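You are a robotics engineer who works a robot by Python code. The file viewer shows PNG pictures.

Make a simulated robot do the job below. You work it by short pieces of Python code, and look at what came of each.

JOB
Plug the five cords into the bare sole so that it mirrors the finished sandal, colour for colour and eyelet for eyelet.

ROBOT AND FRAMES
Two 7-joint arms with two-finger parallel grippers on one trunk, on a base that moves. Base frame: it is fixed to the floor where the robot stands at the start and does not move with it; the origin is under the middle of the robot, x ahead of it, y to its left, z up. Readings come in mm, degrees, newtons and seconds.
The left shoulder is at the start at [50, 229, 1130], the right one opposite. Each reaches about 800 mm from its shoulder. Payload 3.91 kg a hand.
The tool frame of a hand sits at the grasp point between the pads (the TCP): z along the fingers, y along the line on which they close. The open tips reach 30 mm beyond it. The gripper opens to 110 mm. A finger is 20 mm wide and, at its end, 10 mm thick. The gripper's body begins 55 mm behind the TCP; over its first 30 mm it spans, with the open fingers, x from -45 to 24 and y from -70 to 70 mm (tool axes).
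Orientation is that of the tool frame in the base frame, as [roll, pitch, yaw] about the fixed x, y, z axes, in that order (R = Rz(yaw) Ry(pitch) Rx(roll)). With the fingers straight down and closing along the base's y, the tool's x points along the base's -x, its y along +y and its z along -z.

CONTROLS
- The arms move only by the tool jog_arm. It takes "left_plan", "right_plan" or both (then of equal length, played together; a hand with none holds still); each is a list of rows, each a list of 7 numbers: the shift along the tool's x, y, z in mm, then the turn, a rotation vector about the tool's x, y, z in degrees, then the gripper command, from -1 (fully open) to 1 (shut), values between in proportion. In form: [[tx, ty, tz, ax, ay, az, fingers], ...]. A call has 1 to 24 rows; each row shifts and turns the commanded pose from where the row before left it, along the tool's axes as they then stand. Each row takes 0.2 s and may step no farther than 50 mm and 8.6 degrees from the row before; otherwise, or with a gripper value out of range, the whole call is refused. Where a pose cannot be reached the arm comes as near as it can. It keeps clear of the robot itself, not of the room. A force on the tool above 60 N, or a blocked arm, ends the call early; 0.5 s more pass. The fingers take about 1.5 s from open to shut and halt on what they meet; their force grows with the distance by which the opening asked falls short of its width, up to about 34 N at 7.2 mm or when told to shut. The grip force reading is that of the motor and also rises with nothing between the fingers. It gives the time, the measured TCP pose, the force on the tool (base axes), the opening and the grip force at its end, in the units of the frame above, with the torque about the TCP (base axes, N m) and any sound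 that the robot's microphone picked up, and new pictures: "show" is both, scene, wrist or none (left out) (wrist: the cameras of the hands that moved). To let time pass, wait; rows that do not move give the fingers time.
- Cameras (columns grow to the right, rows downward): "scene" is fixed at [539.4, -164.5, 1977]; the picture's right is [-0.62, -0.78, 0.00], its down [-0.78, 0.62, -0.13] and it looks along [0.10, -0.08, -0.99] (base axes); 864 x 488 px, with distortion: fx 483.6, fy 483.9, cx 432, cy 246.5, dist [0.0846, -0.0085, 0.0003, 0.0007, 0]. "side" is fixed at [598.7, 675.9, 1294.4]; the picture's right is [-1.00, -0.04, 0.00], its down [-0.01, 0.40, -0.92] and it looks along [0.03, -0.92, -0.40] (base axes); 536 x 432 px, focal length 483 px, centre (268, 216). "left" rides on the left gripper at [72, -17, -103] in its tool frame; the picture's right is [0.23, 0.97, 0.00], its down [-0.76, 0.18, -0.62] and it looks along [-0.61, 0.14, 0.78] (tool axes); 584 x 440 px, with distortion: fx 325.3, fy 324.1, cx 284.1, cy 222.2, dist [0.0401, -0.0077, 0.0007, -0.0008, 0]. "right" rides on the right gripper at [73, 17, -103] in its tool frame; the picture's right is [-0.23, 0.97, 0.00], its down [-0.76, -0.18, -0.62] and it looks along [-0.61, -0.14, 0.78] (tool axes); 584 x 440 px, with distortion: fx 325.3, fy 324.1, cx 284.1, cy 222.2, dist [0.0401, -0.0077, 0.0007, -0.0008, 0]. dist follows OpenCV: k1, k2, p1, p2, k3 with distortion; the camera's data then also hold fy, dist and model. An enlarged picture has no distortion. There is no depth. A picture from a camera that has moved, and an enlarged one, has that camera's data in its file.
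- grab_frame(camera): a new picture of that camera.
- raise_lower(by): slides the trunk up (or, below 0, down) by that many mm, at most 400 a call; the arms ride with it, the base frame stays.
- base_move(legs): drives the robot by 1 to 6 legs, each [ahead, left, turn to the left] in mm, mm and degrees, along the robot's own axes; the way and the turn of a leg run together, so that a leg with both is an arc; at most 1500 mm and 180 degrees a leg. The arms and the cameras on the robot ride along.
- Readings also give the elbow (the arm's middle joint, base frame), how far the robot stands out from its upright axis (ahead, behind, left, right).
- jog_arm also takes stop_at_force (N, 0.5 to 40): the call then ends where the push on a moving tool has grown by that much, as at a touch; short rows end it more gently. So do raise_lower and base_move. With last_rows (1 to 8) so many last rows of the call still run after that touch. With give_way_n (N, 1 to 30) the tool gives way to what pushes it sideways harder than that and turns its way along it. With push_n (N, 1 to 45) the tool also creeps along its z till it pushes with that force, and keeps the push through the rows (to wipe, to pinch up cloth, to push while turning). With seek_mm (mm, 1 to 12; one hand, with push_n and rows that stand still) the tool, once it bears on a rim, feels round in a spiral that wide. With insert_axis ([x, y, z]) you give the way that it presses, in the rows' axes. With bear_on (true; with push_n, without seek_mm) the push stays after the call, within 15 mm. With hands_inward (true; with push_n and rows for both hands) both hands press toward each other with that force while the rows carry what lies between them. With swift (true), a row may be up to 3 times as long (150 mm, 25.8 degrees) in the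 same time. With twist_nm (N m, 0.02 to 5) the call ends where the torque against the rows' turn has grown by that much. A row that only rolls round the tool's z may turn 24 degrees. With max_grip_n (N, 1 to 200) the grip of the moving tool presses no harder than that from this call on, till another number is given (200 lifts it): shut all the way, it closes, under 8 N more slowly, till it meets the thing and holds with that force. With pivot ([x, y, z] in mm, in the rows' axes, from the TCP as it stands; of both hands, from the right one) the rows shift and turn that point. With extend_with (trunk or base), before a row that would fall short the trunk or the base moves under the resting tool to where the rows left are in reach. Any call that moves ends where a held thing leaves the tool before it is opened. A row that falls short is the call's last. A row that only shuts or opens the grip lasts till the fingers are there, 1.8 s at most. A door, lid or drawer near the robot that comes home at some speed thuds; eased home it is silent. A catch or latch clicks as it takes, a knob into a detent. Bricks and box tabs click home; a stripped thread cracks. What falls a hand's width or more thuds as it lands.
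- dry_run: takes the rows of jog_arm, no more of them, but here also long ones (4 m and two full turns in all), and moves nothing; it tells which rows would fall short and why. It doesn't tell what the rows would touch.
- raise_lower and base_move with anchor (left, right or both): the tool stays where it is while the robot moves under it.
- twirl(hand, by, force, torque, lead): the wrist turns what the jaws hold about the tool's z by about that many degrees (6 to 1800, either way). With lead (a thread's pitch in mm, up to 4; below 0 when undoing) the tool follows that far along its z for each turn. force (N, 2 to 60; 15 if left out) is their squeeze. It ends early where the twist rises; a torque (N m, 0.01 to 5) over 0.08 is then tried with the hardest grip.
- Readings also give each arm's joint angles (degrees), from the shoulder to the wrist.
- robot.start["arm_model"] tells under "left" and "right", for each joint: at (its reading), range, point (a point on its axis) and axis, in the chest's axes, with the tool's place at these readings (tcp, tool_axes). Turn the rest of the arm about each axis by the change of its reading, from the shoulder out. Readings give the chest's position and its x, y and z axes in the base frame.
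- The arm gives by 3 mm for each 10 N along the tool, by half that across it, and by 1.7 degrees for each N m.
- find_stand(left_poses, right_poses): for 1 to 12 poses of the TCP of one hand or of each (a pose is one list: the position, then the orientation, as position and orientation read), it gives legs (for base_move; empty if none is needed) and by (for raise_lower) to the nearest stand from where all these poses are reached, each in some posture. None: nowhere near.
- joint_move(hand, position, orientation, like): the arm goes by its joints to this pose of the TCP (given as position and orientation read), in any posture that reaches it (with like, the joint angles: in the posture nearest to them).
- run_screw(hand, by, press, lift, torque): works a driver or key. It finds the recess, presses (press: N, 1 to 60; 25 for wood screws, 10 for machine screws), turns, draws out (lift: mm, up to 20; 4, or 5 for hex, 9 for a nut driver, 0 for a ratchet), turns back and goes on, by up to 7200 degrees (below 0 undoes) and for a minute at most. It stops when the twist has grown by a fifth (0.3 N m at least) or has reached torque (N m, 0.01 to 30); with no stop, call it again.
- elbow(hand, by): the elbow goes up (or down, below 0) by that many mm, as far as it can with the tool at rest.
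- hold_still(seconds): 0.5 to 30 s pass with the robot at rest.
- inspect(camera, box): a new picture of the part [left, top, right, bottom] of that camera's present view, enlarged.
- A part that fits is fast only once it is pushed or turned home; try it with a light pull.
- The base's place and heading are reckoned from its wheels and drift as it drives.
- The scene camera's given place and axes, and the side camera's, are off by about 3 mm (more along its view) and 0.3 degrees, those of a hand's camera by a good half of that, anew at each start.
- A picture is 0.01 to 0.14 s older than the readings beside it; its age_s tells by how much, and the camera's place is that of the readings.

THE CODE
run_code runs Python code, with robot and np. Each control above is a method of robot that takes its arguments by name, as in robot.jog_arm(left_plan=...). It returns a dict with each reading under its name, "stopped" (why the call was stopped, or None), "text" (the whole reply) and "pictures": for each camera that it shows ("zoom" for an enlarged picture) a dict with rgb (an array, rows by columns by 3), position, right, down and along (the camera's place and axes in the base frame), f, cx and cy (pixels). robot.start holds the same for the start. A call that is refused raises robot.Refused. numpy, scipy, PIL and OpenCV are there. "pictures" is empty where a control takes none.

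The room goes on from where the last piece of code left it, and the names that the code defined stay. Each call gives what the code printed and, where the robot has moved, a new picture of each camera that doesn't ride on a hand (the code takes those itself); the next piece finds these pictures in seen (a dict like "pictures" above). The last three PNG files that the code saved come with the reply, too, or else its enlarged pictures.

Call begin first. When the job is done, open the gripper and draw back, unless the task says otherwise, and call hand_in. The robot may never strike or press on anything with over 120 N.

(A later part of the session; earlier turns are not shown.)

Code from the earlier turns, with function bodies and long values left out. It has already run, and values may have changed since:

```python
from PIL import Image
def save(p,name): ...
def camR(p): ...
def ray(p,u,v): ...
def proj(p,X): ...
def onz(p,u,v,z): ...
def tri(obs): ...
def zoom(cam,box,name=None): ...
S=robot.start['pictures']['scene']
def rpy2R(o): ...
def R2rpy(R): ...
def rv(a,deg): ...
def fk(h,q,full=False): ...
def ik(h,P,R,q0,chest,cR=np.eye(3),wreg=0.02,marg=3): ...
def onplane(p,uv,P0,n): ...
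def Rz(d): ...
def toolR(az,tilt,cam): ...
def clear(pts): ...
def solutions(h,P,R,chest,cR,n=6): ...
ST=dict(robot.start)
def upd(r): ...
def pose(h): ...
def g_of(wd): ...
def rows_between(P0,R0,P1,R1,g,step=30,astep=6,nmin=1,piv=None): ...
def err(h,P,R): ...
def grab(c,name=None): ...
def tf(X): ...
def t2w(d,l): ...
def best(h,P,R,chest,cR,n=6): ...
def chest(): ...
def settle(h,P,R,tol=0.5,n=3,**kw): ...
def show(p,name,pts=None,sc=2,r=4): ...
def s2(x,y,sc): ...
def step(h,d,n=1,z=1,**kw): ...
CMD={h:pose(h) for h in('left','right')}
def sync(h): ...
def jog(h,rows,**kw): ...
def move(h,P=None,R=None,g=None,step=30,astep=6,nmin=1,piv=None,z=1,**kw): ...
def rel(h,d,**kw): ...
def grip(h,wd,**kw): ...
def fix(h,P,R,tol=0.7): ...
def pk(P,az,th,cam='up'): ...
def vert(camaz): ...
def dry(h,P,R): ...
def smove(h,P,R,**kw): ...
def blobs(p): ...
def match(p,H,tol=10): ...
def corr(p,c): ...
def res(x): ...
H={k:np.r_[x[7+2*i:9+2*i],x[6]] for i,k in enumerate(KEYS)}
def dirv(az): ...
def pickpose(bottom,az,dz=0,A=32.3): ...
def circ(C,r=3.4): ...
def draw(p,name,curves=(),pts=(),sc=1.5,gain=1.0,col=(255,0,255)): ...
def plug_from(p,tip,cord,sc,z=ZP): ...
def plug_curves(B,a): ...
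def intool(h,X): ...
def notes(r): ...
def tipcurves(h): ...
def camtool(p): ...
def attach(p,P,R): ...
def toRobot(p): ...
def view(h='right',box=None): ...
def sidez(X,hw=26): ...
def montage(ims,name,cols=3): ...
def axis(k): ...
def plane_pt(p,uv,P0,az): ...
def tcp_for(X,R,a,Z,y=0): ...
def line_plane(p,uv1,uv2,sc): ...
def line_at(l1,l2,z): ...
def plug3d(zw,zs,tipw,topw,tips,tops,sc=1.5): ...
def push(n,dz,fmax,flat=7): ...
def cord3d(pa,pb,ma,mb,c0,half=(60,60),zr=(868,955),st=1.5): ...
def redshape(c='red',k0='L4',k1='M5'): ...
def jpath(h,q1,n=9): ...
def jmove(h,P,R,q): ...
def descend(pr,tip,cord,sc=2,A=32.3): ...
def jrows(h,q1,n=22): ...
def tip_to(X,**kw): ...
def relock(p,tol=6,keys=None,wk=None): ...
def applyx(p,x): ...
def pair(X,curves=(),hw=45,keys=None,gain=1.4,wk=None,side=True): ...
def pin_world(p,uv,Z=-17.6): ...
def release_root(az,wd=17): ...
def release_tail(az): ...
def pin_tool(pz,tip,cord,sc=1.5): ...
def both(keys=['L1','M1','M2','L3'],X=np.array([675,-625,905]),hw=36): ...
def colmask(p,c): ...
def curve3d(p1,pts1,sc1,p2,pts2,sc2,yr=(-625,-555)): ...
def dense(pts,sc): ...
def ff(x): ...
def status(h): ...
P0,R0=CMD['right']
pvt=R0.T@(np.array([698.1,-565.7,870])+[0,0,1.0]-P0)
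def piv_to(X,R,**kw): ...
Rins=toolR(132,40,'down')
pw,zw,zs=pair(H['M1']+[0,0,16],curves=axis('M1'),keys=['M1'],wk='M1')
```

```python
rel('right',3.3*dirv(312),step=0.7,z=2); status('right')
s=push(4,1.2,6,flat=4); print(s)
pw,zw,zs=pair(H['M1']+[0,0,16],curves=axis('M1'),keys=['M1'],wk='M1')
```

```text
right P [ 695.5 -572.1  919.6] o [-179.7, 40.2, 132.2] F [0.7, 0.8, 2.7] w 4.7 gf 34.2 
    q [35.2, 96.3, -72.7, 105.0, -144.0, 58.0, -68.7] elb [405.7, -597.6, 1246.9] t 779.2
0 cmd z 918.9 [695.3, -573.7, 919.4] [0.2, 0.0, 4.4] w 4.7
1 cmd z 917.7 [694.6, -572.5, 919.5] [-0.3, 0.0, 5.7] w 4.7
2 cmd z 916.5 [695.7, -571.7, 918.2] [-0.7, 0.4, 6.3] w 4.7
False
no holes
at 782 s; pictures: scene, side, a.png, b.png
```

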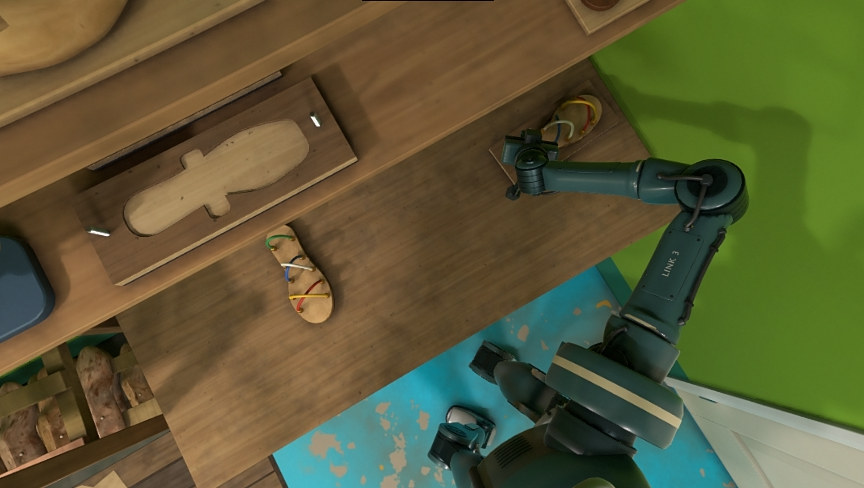

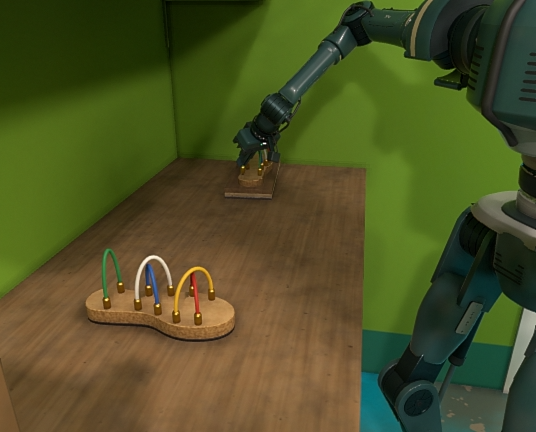

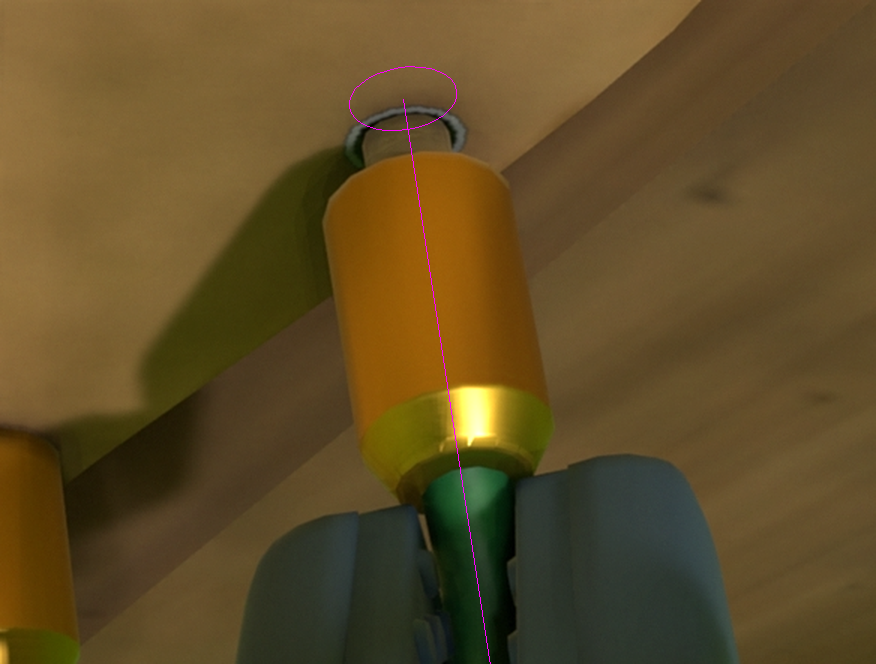

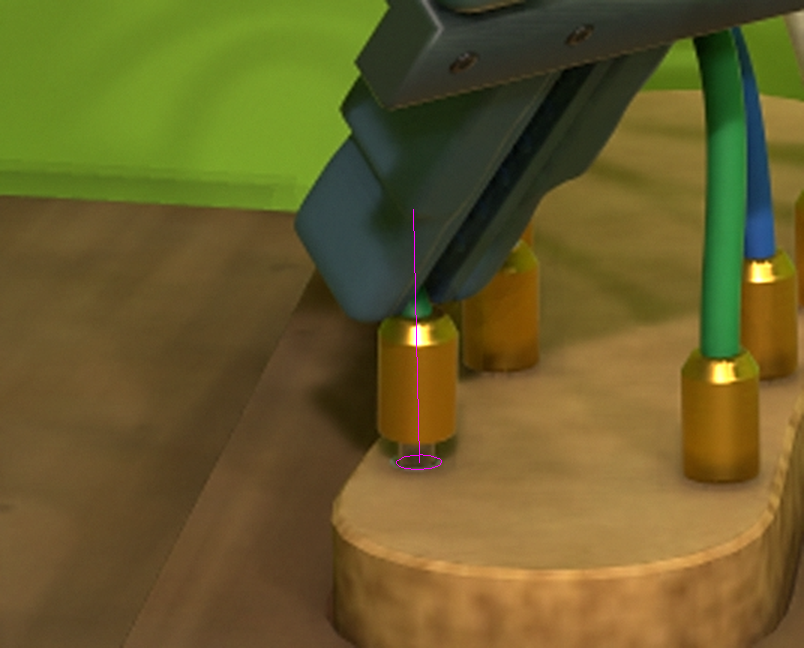

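```python
rel('right',0.9*dirv(305),step=0.7,z=0)
s=push(7,1.4,13.5,flat=4); print(s)
pw,zw,zs=pair(H['M1']+[0,0,16],curves=axis('M1'),keys=['M1'],wk='M1')
```

```text
0 cmd z 915.1 [695.8, -573.7, 918.3] [-0.4, -1.2, 9.0] w 4.7
1 cmd z 913.7 [695.6, -574.2, 918.1] [0.7, -0.1, 10.7] w 4.7
2 cmd z 912.3 [695.7, -574.6, 916.8] [0.4, 0.0, 10.5] w 4.7
3 cmd z 910.9 [696.5, -575.9, 916.2] [0.0, 0.1, 12.7] w 4.7
  >> heard: snap
4 cmd z 909.5 [695.1, -573.8, 913.2] [-0.5, 0.9, 9.0] w 4.8
True
no holes
at 787 s; pictures: scene, side, a.png, b.png
```

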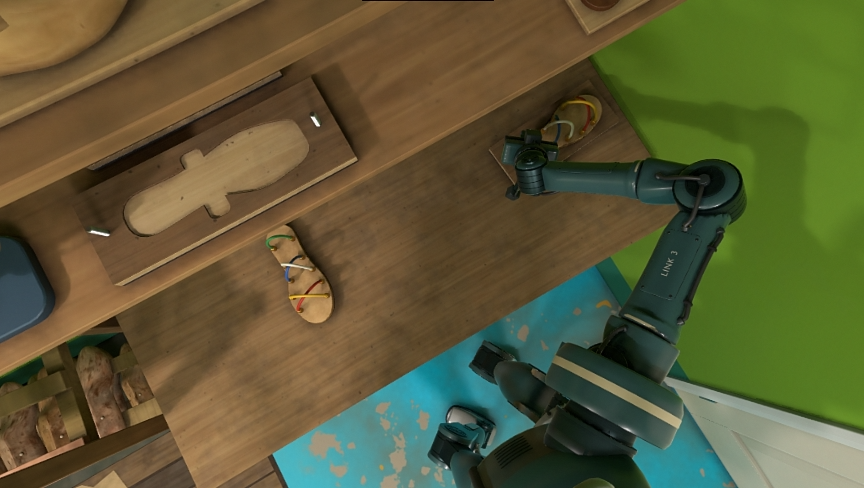

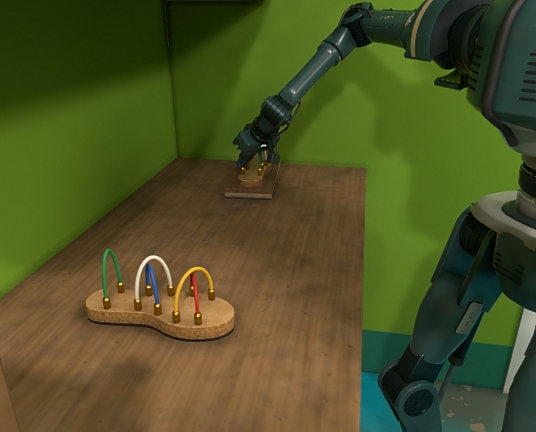

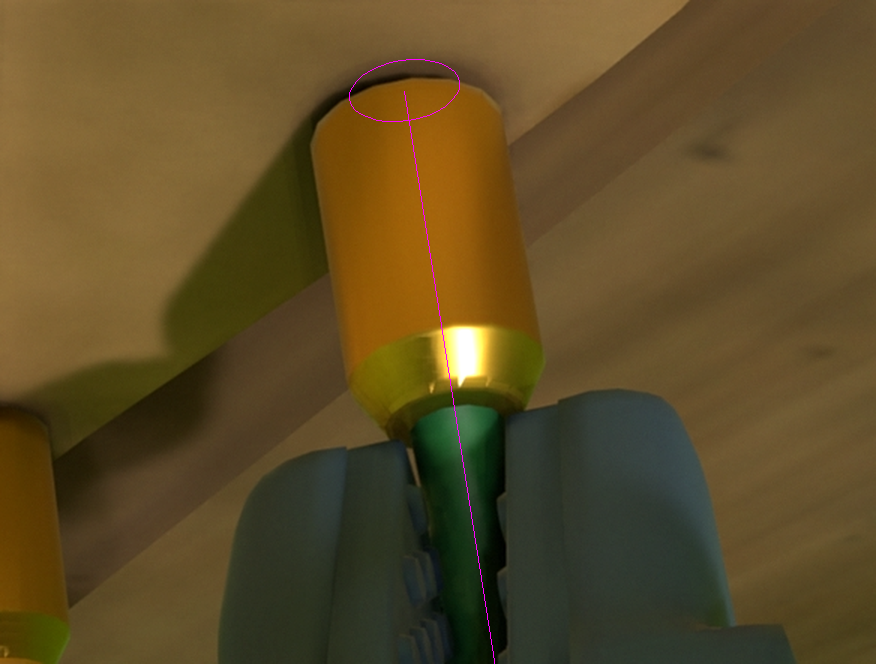

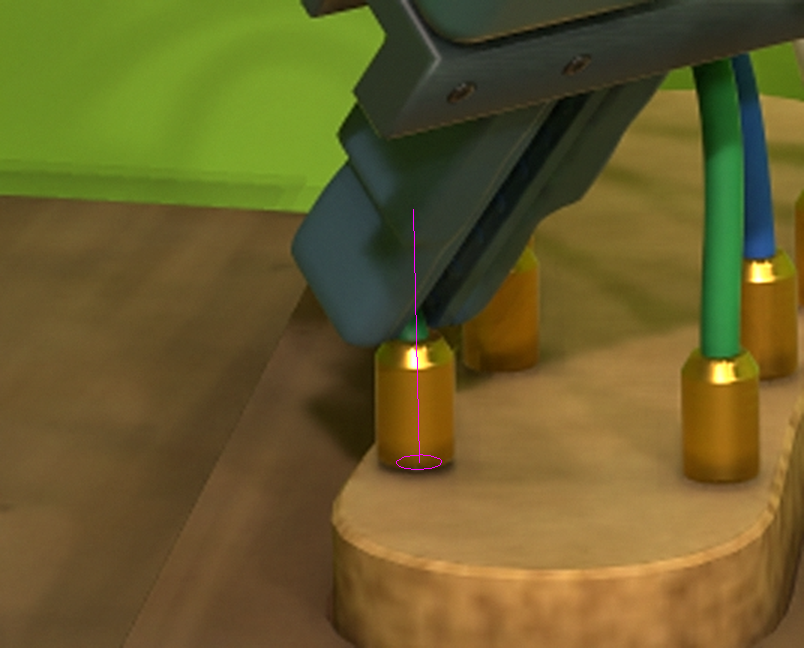

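```python
push(2,1.5,13)
z=ST['right_position'][2]
move('right',[*CMD['right'][0][:2],z+1.5],step=2,z=1)
rel('right',[0,0,3.5],step=1.5,z=3); print('pull',ST['right_position'],ST['right_force'])
rel('right',[0,0,-1.5],step=1.5,z=0)
grip('right',16)
rel('right',16*dirv(130)+[0,0,5],step=4,z=0); rel('right',30*dirv(100)+[0,0,25],step=6,z=0); rel('right',30*dirv(95)+[0,0,50],step=12,z=1); status('right')
smove('right',[560,-420,1020],toolR(120,25,'down'),step=20,z=2); status('right')
sd=sidez(np.array([675,-620,905]),34); show(sd,'b.png',sc=1.5)
uv=proj(toRobot(S),np.array([675,-655,890])); pt=view('scene',[uv[0]-64,uv[1]-44,uv[0]+64,uv[1]+44]); show(pt,'a.png',sc=1.5)
pf=view('scene',[225,215,385,330]); show(pf,'c.png',sc=1.5)
```

```text
0 cmd z 908.0 [695.7, -573.5, 911.8] [0.1, 0.1, 9.9] w 4.8
1 cmd z 906.5 [695.6, -573.4, 911.7] [-0.1, -1.4, 13.0] w 4.8
pull [695.9, -573.7, 914.0] [-0.4, 0.3, -1.4]
right P [ 676.5 -502.4  993.3] o [-179.6, 40.1, 132.1] F [0.0, -0.5, 0.3] w 15.6 gf 0.0 
    q [42.7, 98.9, -66.0, 121.1, -137.6, 76.5, -70.5] elb [397.5, -603.9, 1259.1] t 797.0
right P [ 560.3 -420.1 1017.5] o [179.9, 25.2, 120.1] F [-0.3, -0.7, -0.5] w 15.6 gf 0.1 
    q [46.2, 102.6, -61.1, 141.9, -116.2, 89.6, -51.8] elb [381.5, -607.9, 1273.6] t 799.0
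at 799 s; pictures: scene, side, b.png, a.png, c.png
```

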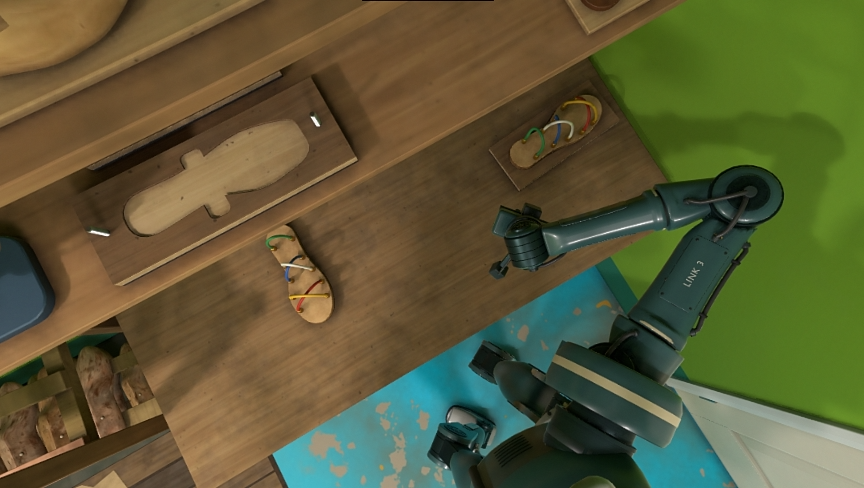

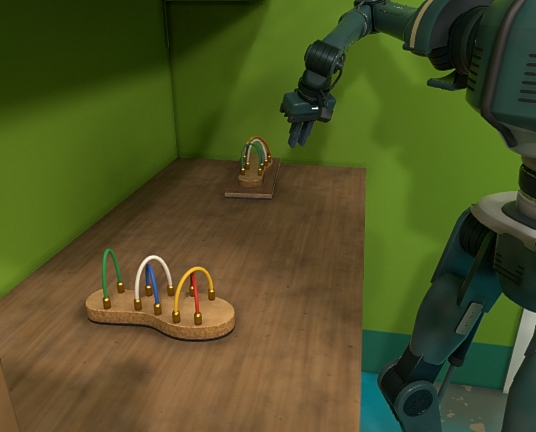

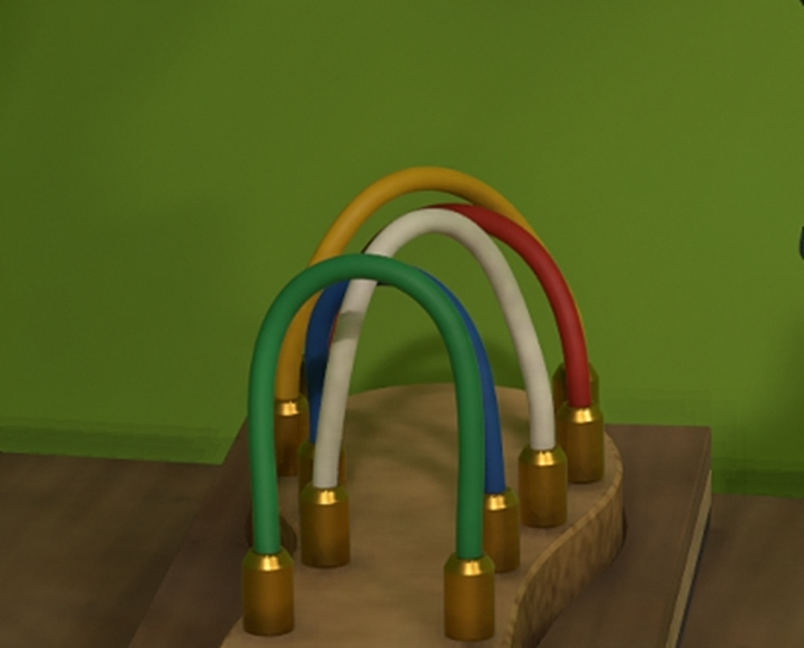

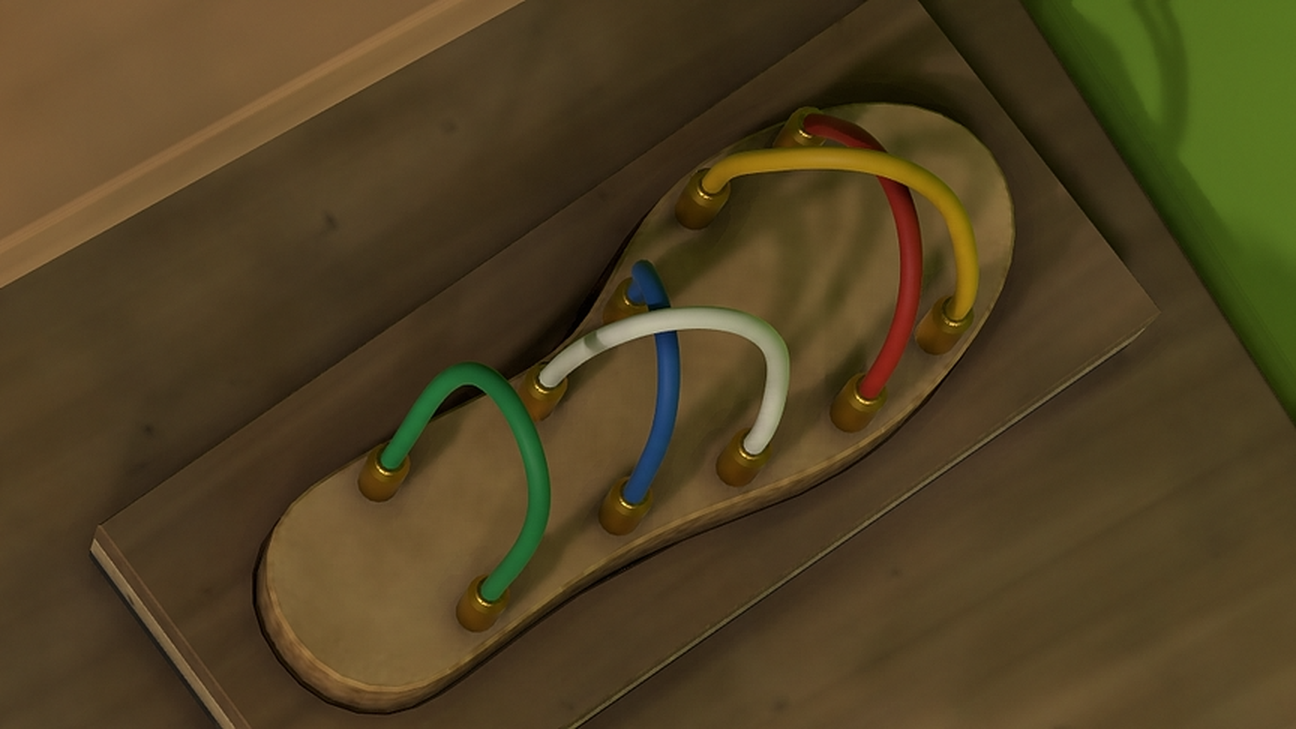

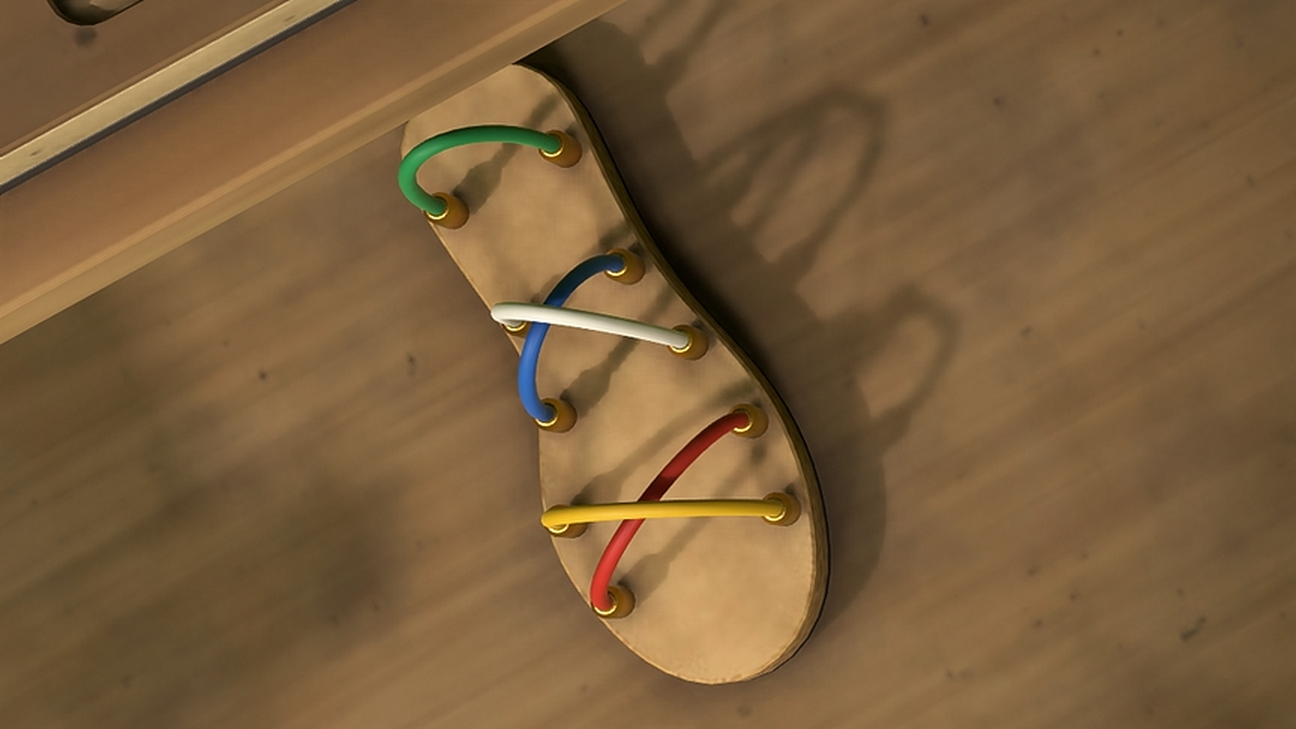

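```python
Rv=toolR(165,25,'down')
smove('right',[600,-560,1000],toolR(145,25,'down'),step=20,z=0,g=g_of(110)); status('right')
smove('right',[590,-650,960],Rv,step=15,z=3,stop_at_force=5); status('right')
pv_=view(); show(pv_,'a.png',sc=2)
```

```text
right P [ 602.  -560.4 1001. ] o [-179.9, 25.1, 145.0] F [-0.3, -0.1, 1.2] w 110.2 gf 0.1 
    q [46.9, 121.7, -78.1, 123.3, -114.9, 48.1, -101.0] elb [302.4, -605.4, 1335.5] t 801.0
right P [ 590.6 -650.   959.3] o [-179.9, 25.2, 164.9] F [0.8, -0.5, 0.1] w 110.2 gf 0.0 
    q [43.6, 122.7, -91.8, 105.3, -88.4, 20.7, -153.3] elb [299.8, -603.4, 1339.7] t 805.7
at 806 s; pictures: scene, side, a.png
```

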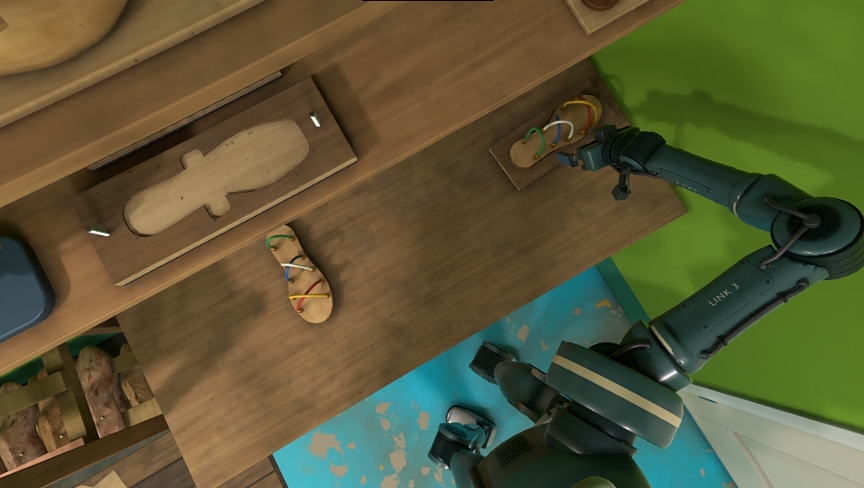

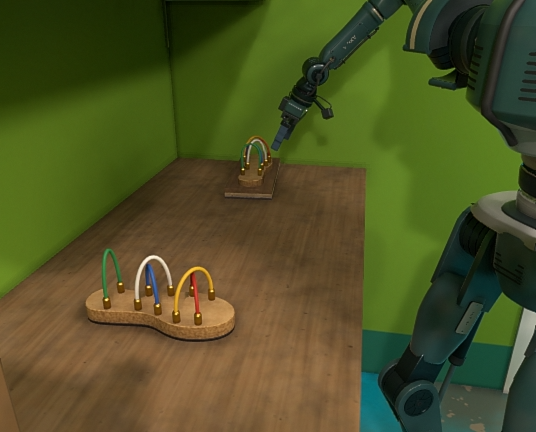

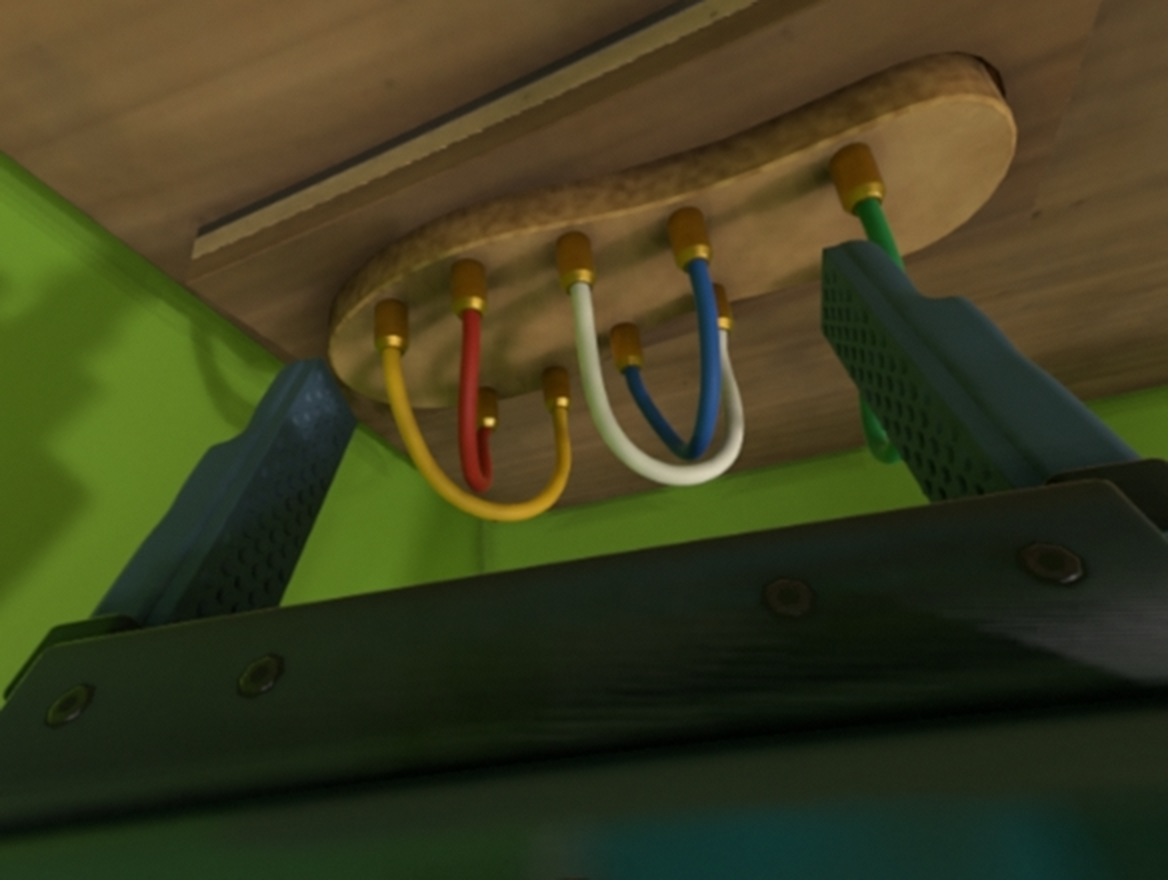

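```python
z1=view('right',[170,100,390,265])
im=Image.fromarray(np.clip(z1['rgb']*1.5,0,255).astype(np.uint8)).resize((1168,880),Image.LANCZOS).rotate(180); im.save('a.png')
s1=sidez(np.array([675,-650,872]),20)
t_=np.linspace(0,2*np.pi,33)[:,None]
rings=[H[k]+[0,0,dz]+r_*np.c_[np.cos(t_),np.sin(t_),0*t_] for k in H for dz,r_ in [(0,6),(20,4)]]
s2_=view('side',[232,152,280,190]); draw(s2_,'b.png',rings,sc=2,gain=1.4)
draw(z1,'c.png',rings,sc=2,gain=1.5)
```

```text
at 806 s; pictures: a.png, b.png, c.png
```

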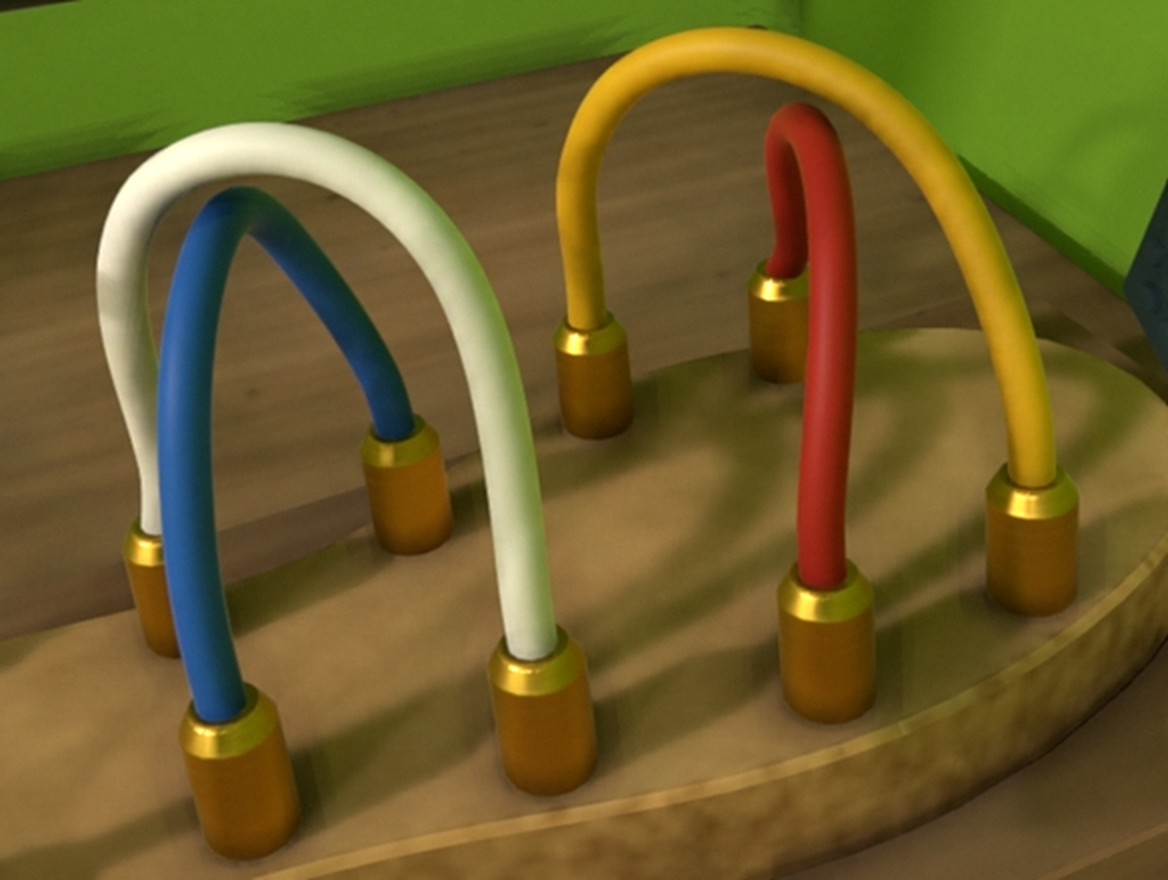

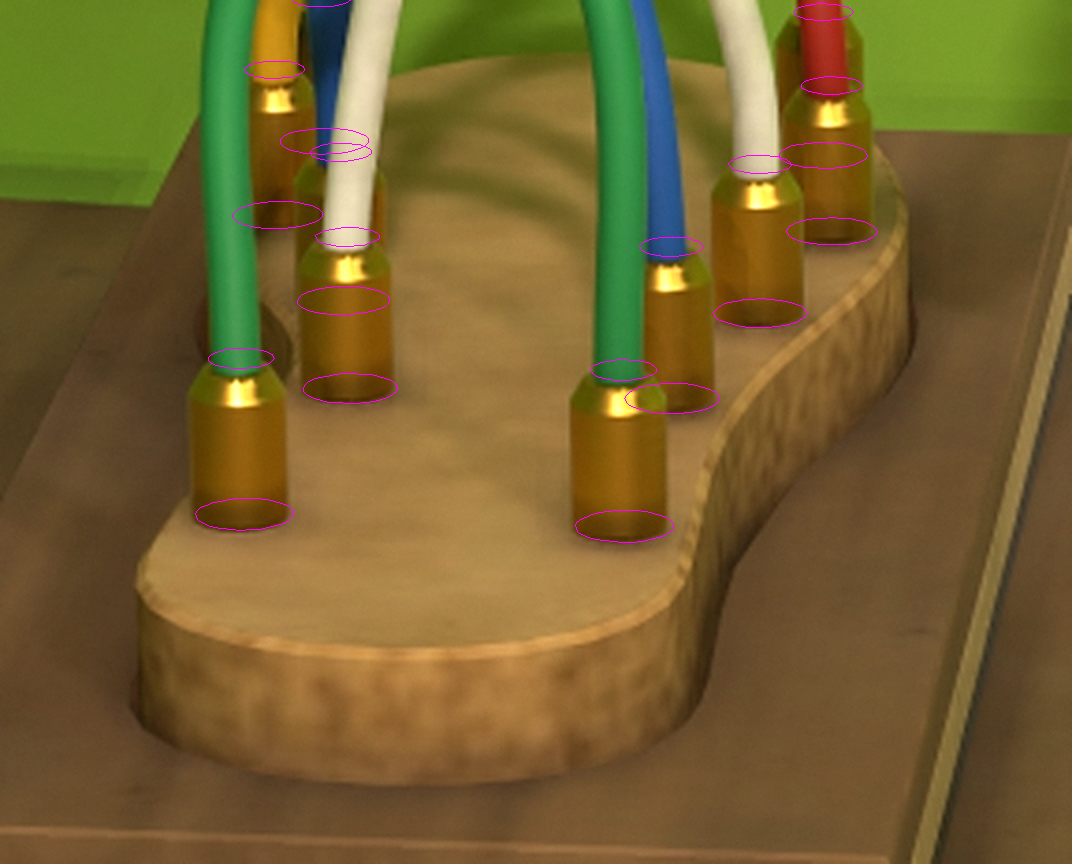

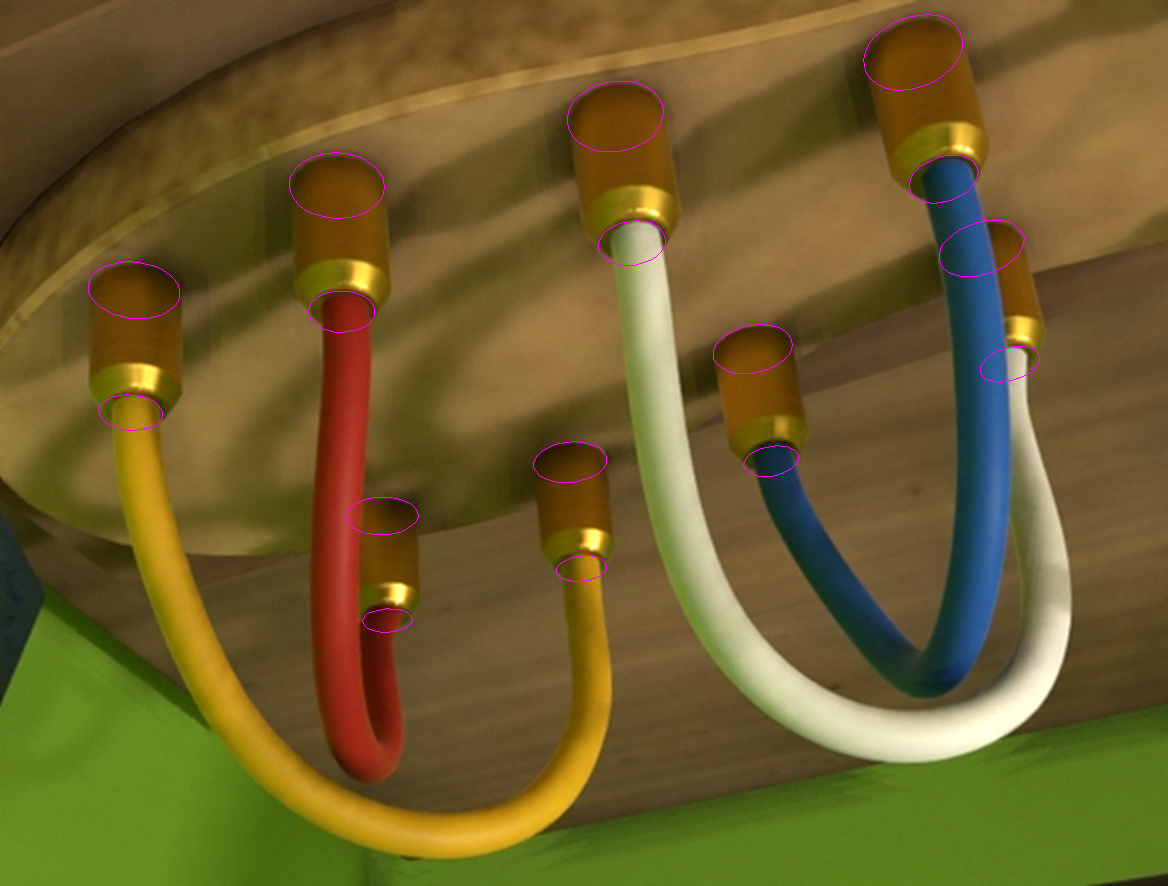

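```python
smove('right',[580,-570,1020],toolR(145,22,'down'),step=15,z=0); status('right')
smove('right',[570,-330,1060],toolR(110,12,'down'),step=20,z=2); status('right')
r=upd(robot.jog_arm(left_plan=[[0,0,0,0,0,0,-1]]*2)); status('left')
r=robot.hold_still(seconds=5); print(r['text'][:300])
uv=proj(toRobot(S),np.array([675,-655,890])); pt=view('scene',[uv[0]-64,uv[1]-44,uv[0]+64,uv[1]+44]); show(pt,'a.png',sc=1.3)
sd=sidez(np.array([675,-610,900]),36); show(sd,'b.png',sc=1.3)
```

```text
right P [ 578.9 -571.1 1020.1] o [-179.5, 22.1, 145.5] F [0.9, 0.7, -0.2] w 110.2 gf 0.0 
    q [41.0, 128.4, -74.7, 124.2, -104.7, 43.7, -108.5] elb [286.4, -589.8, 1370.2] t 807.6
right P [ 568.9 -330.2 1058.4] o [-179.8, 12.2, 110.3] F [0.5, 0.1, 0.1] w 110.2 gf 0.1 
    q [40.5, 80.9, -34.9, 135.4, -98.0, 109.0, -38.0] elb [456.2, -571.7, 1194.9] t 810.7
left P [ 304.8  269.8 1017.6] o [-179.6, 0.2, -128.1] F [-0.1, 0.8, 0.7] w 110.1 gf 0.1 
    q [38.5, 80.4, -41.5, 138.7, -97.1, 93.4, -96.5] elb [36.5, 409.4, 1191.8] t 812.3
clock: 817.3
left_position: [304.8, 269.8, 1017.6]
left_orientation: [-179.6, 0.2, -128.1]
left_force: [0.4, -0.4, -0.2]
left_mean force: [-0.01, 0.12, 0.16]
left_torque: [-0.02, -0.03, 0.0]
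left_width: 110.1
left_finger_force: 0.0
left_joint angles: [38.5, 80.4, -41.5, 138.7, -97.1, 93.4, -96.5]
le
at 817 s; pictures: scene, side, a.png, b.png
```

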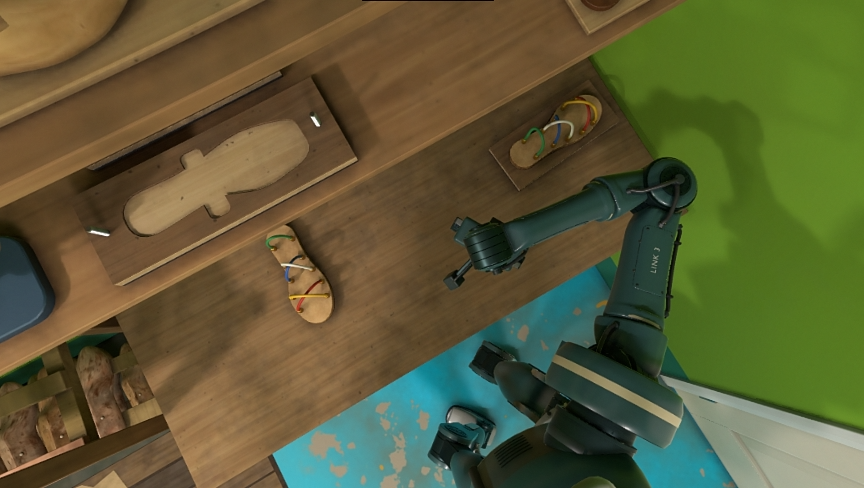

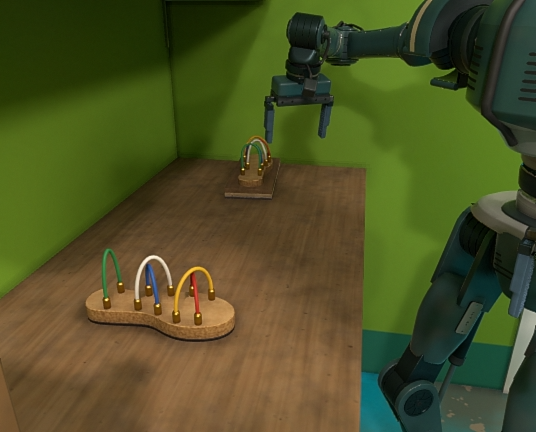

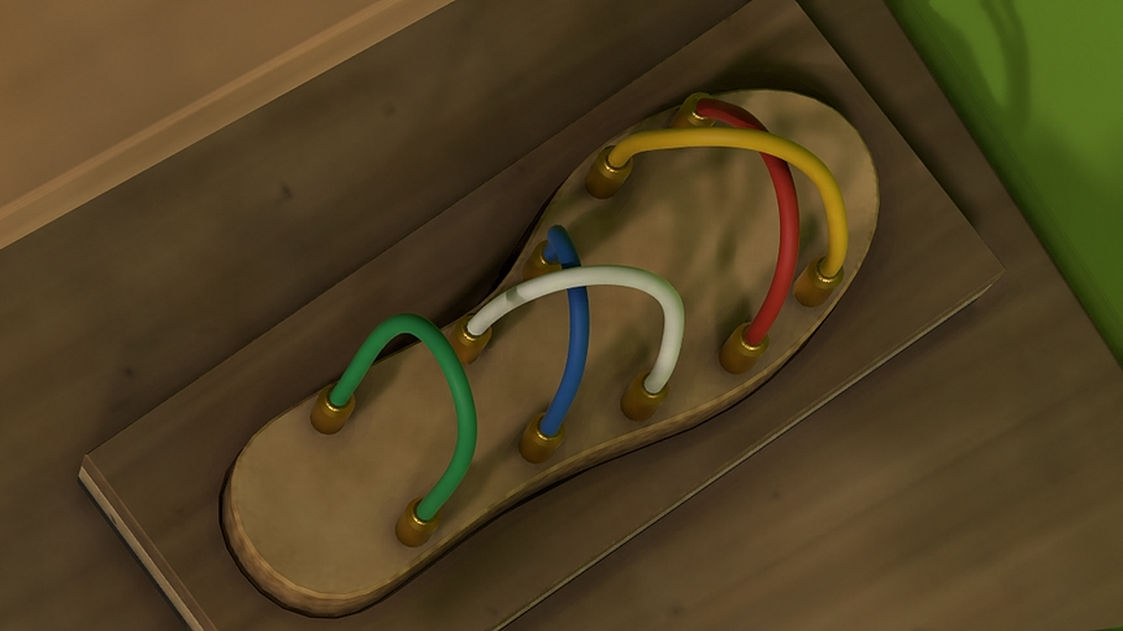

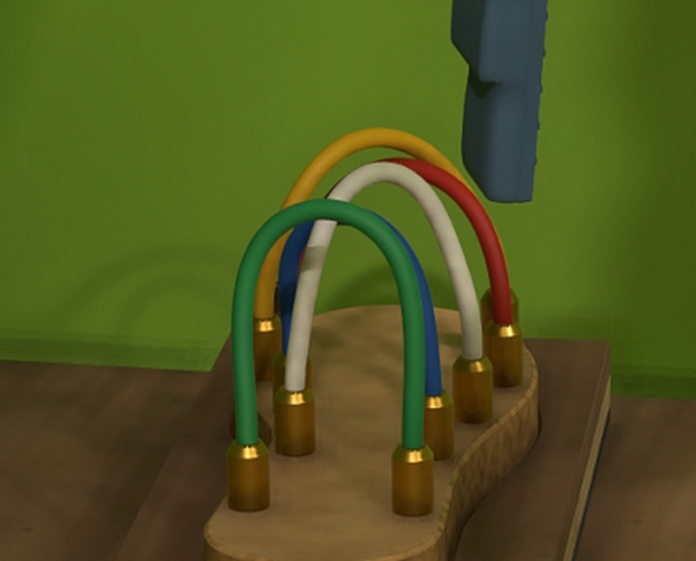

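Request:
hand_in()

```text
Handed in.
```

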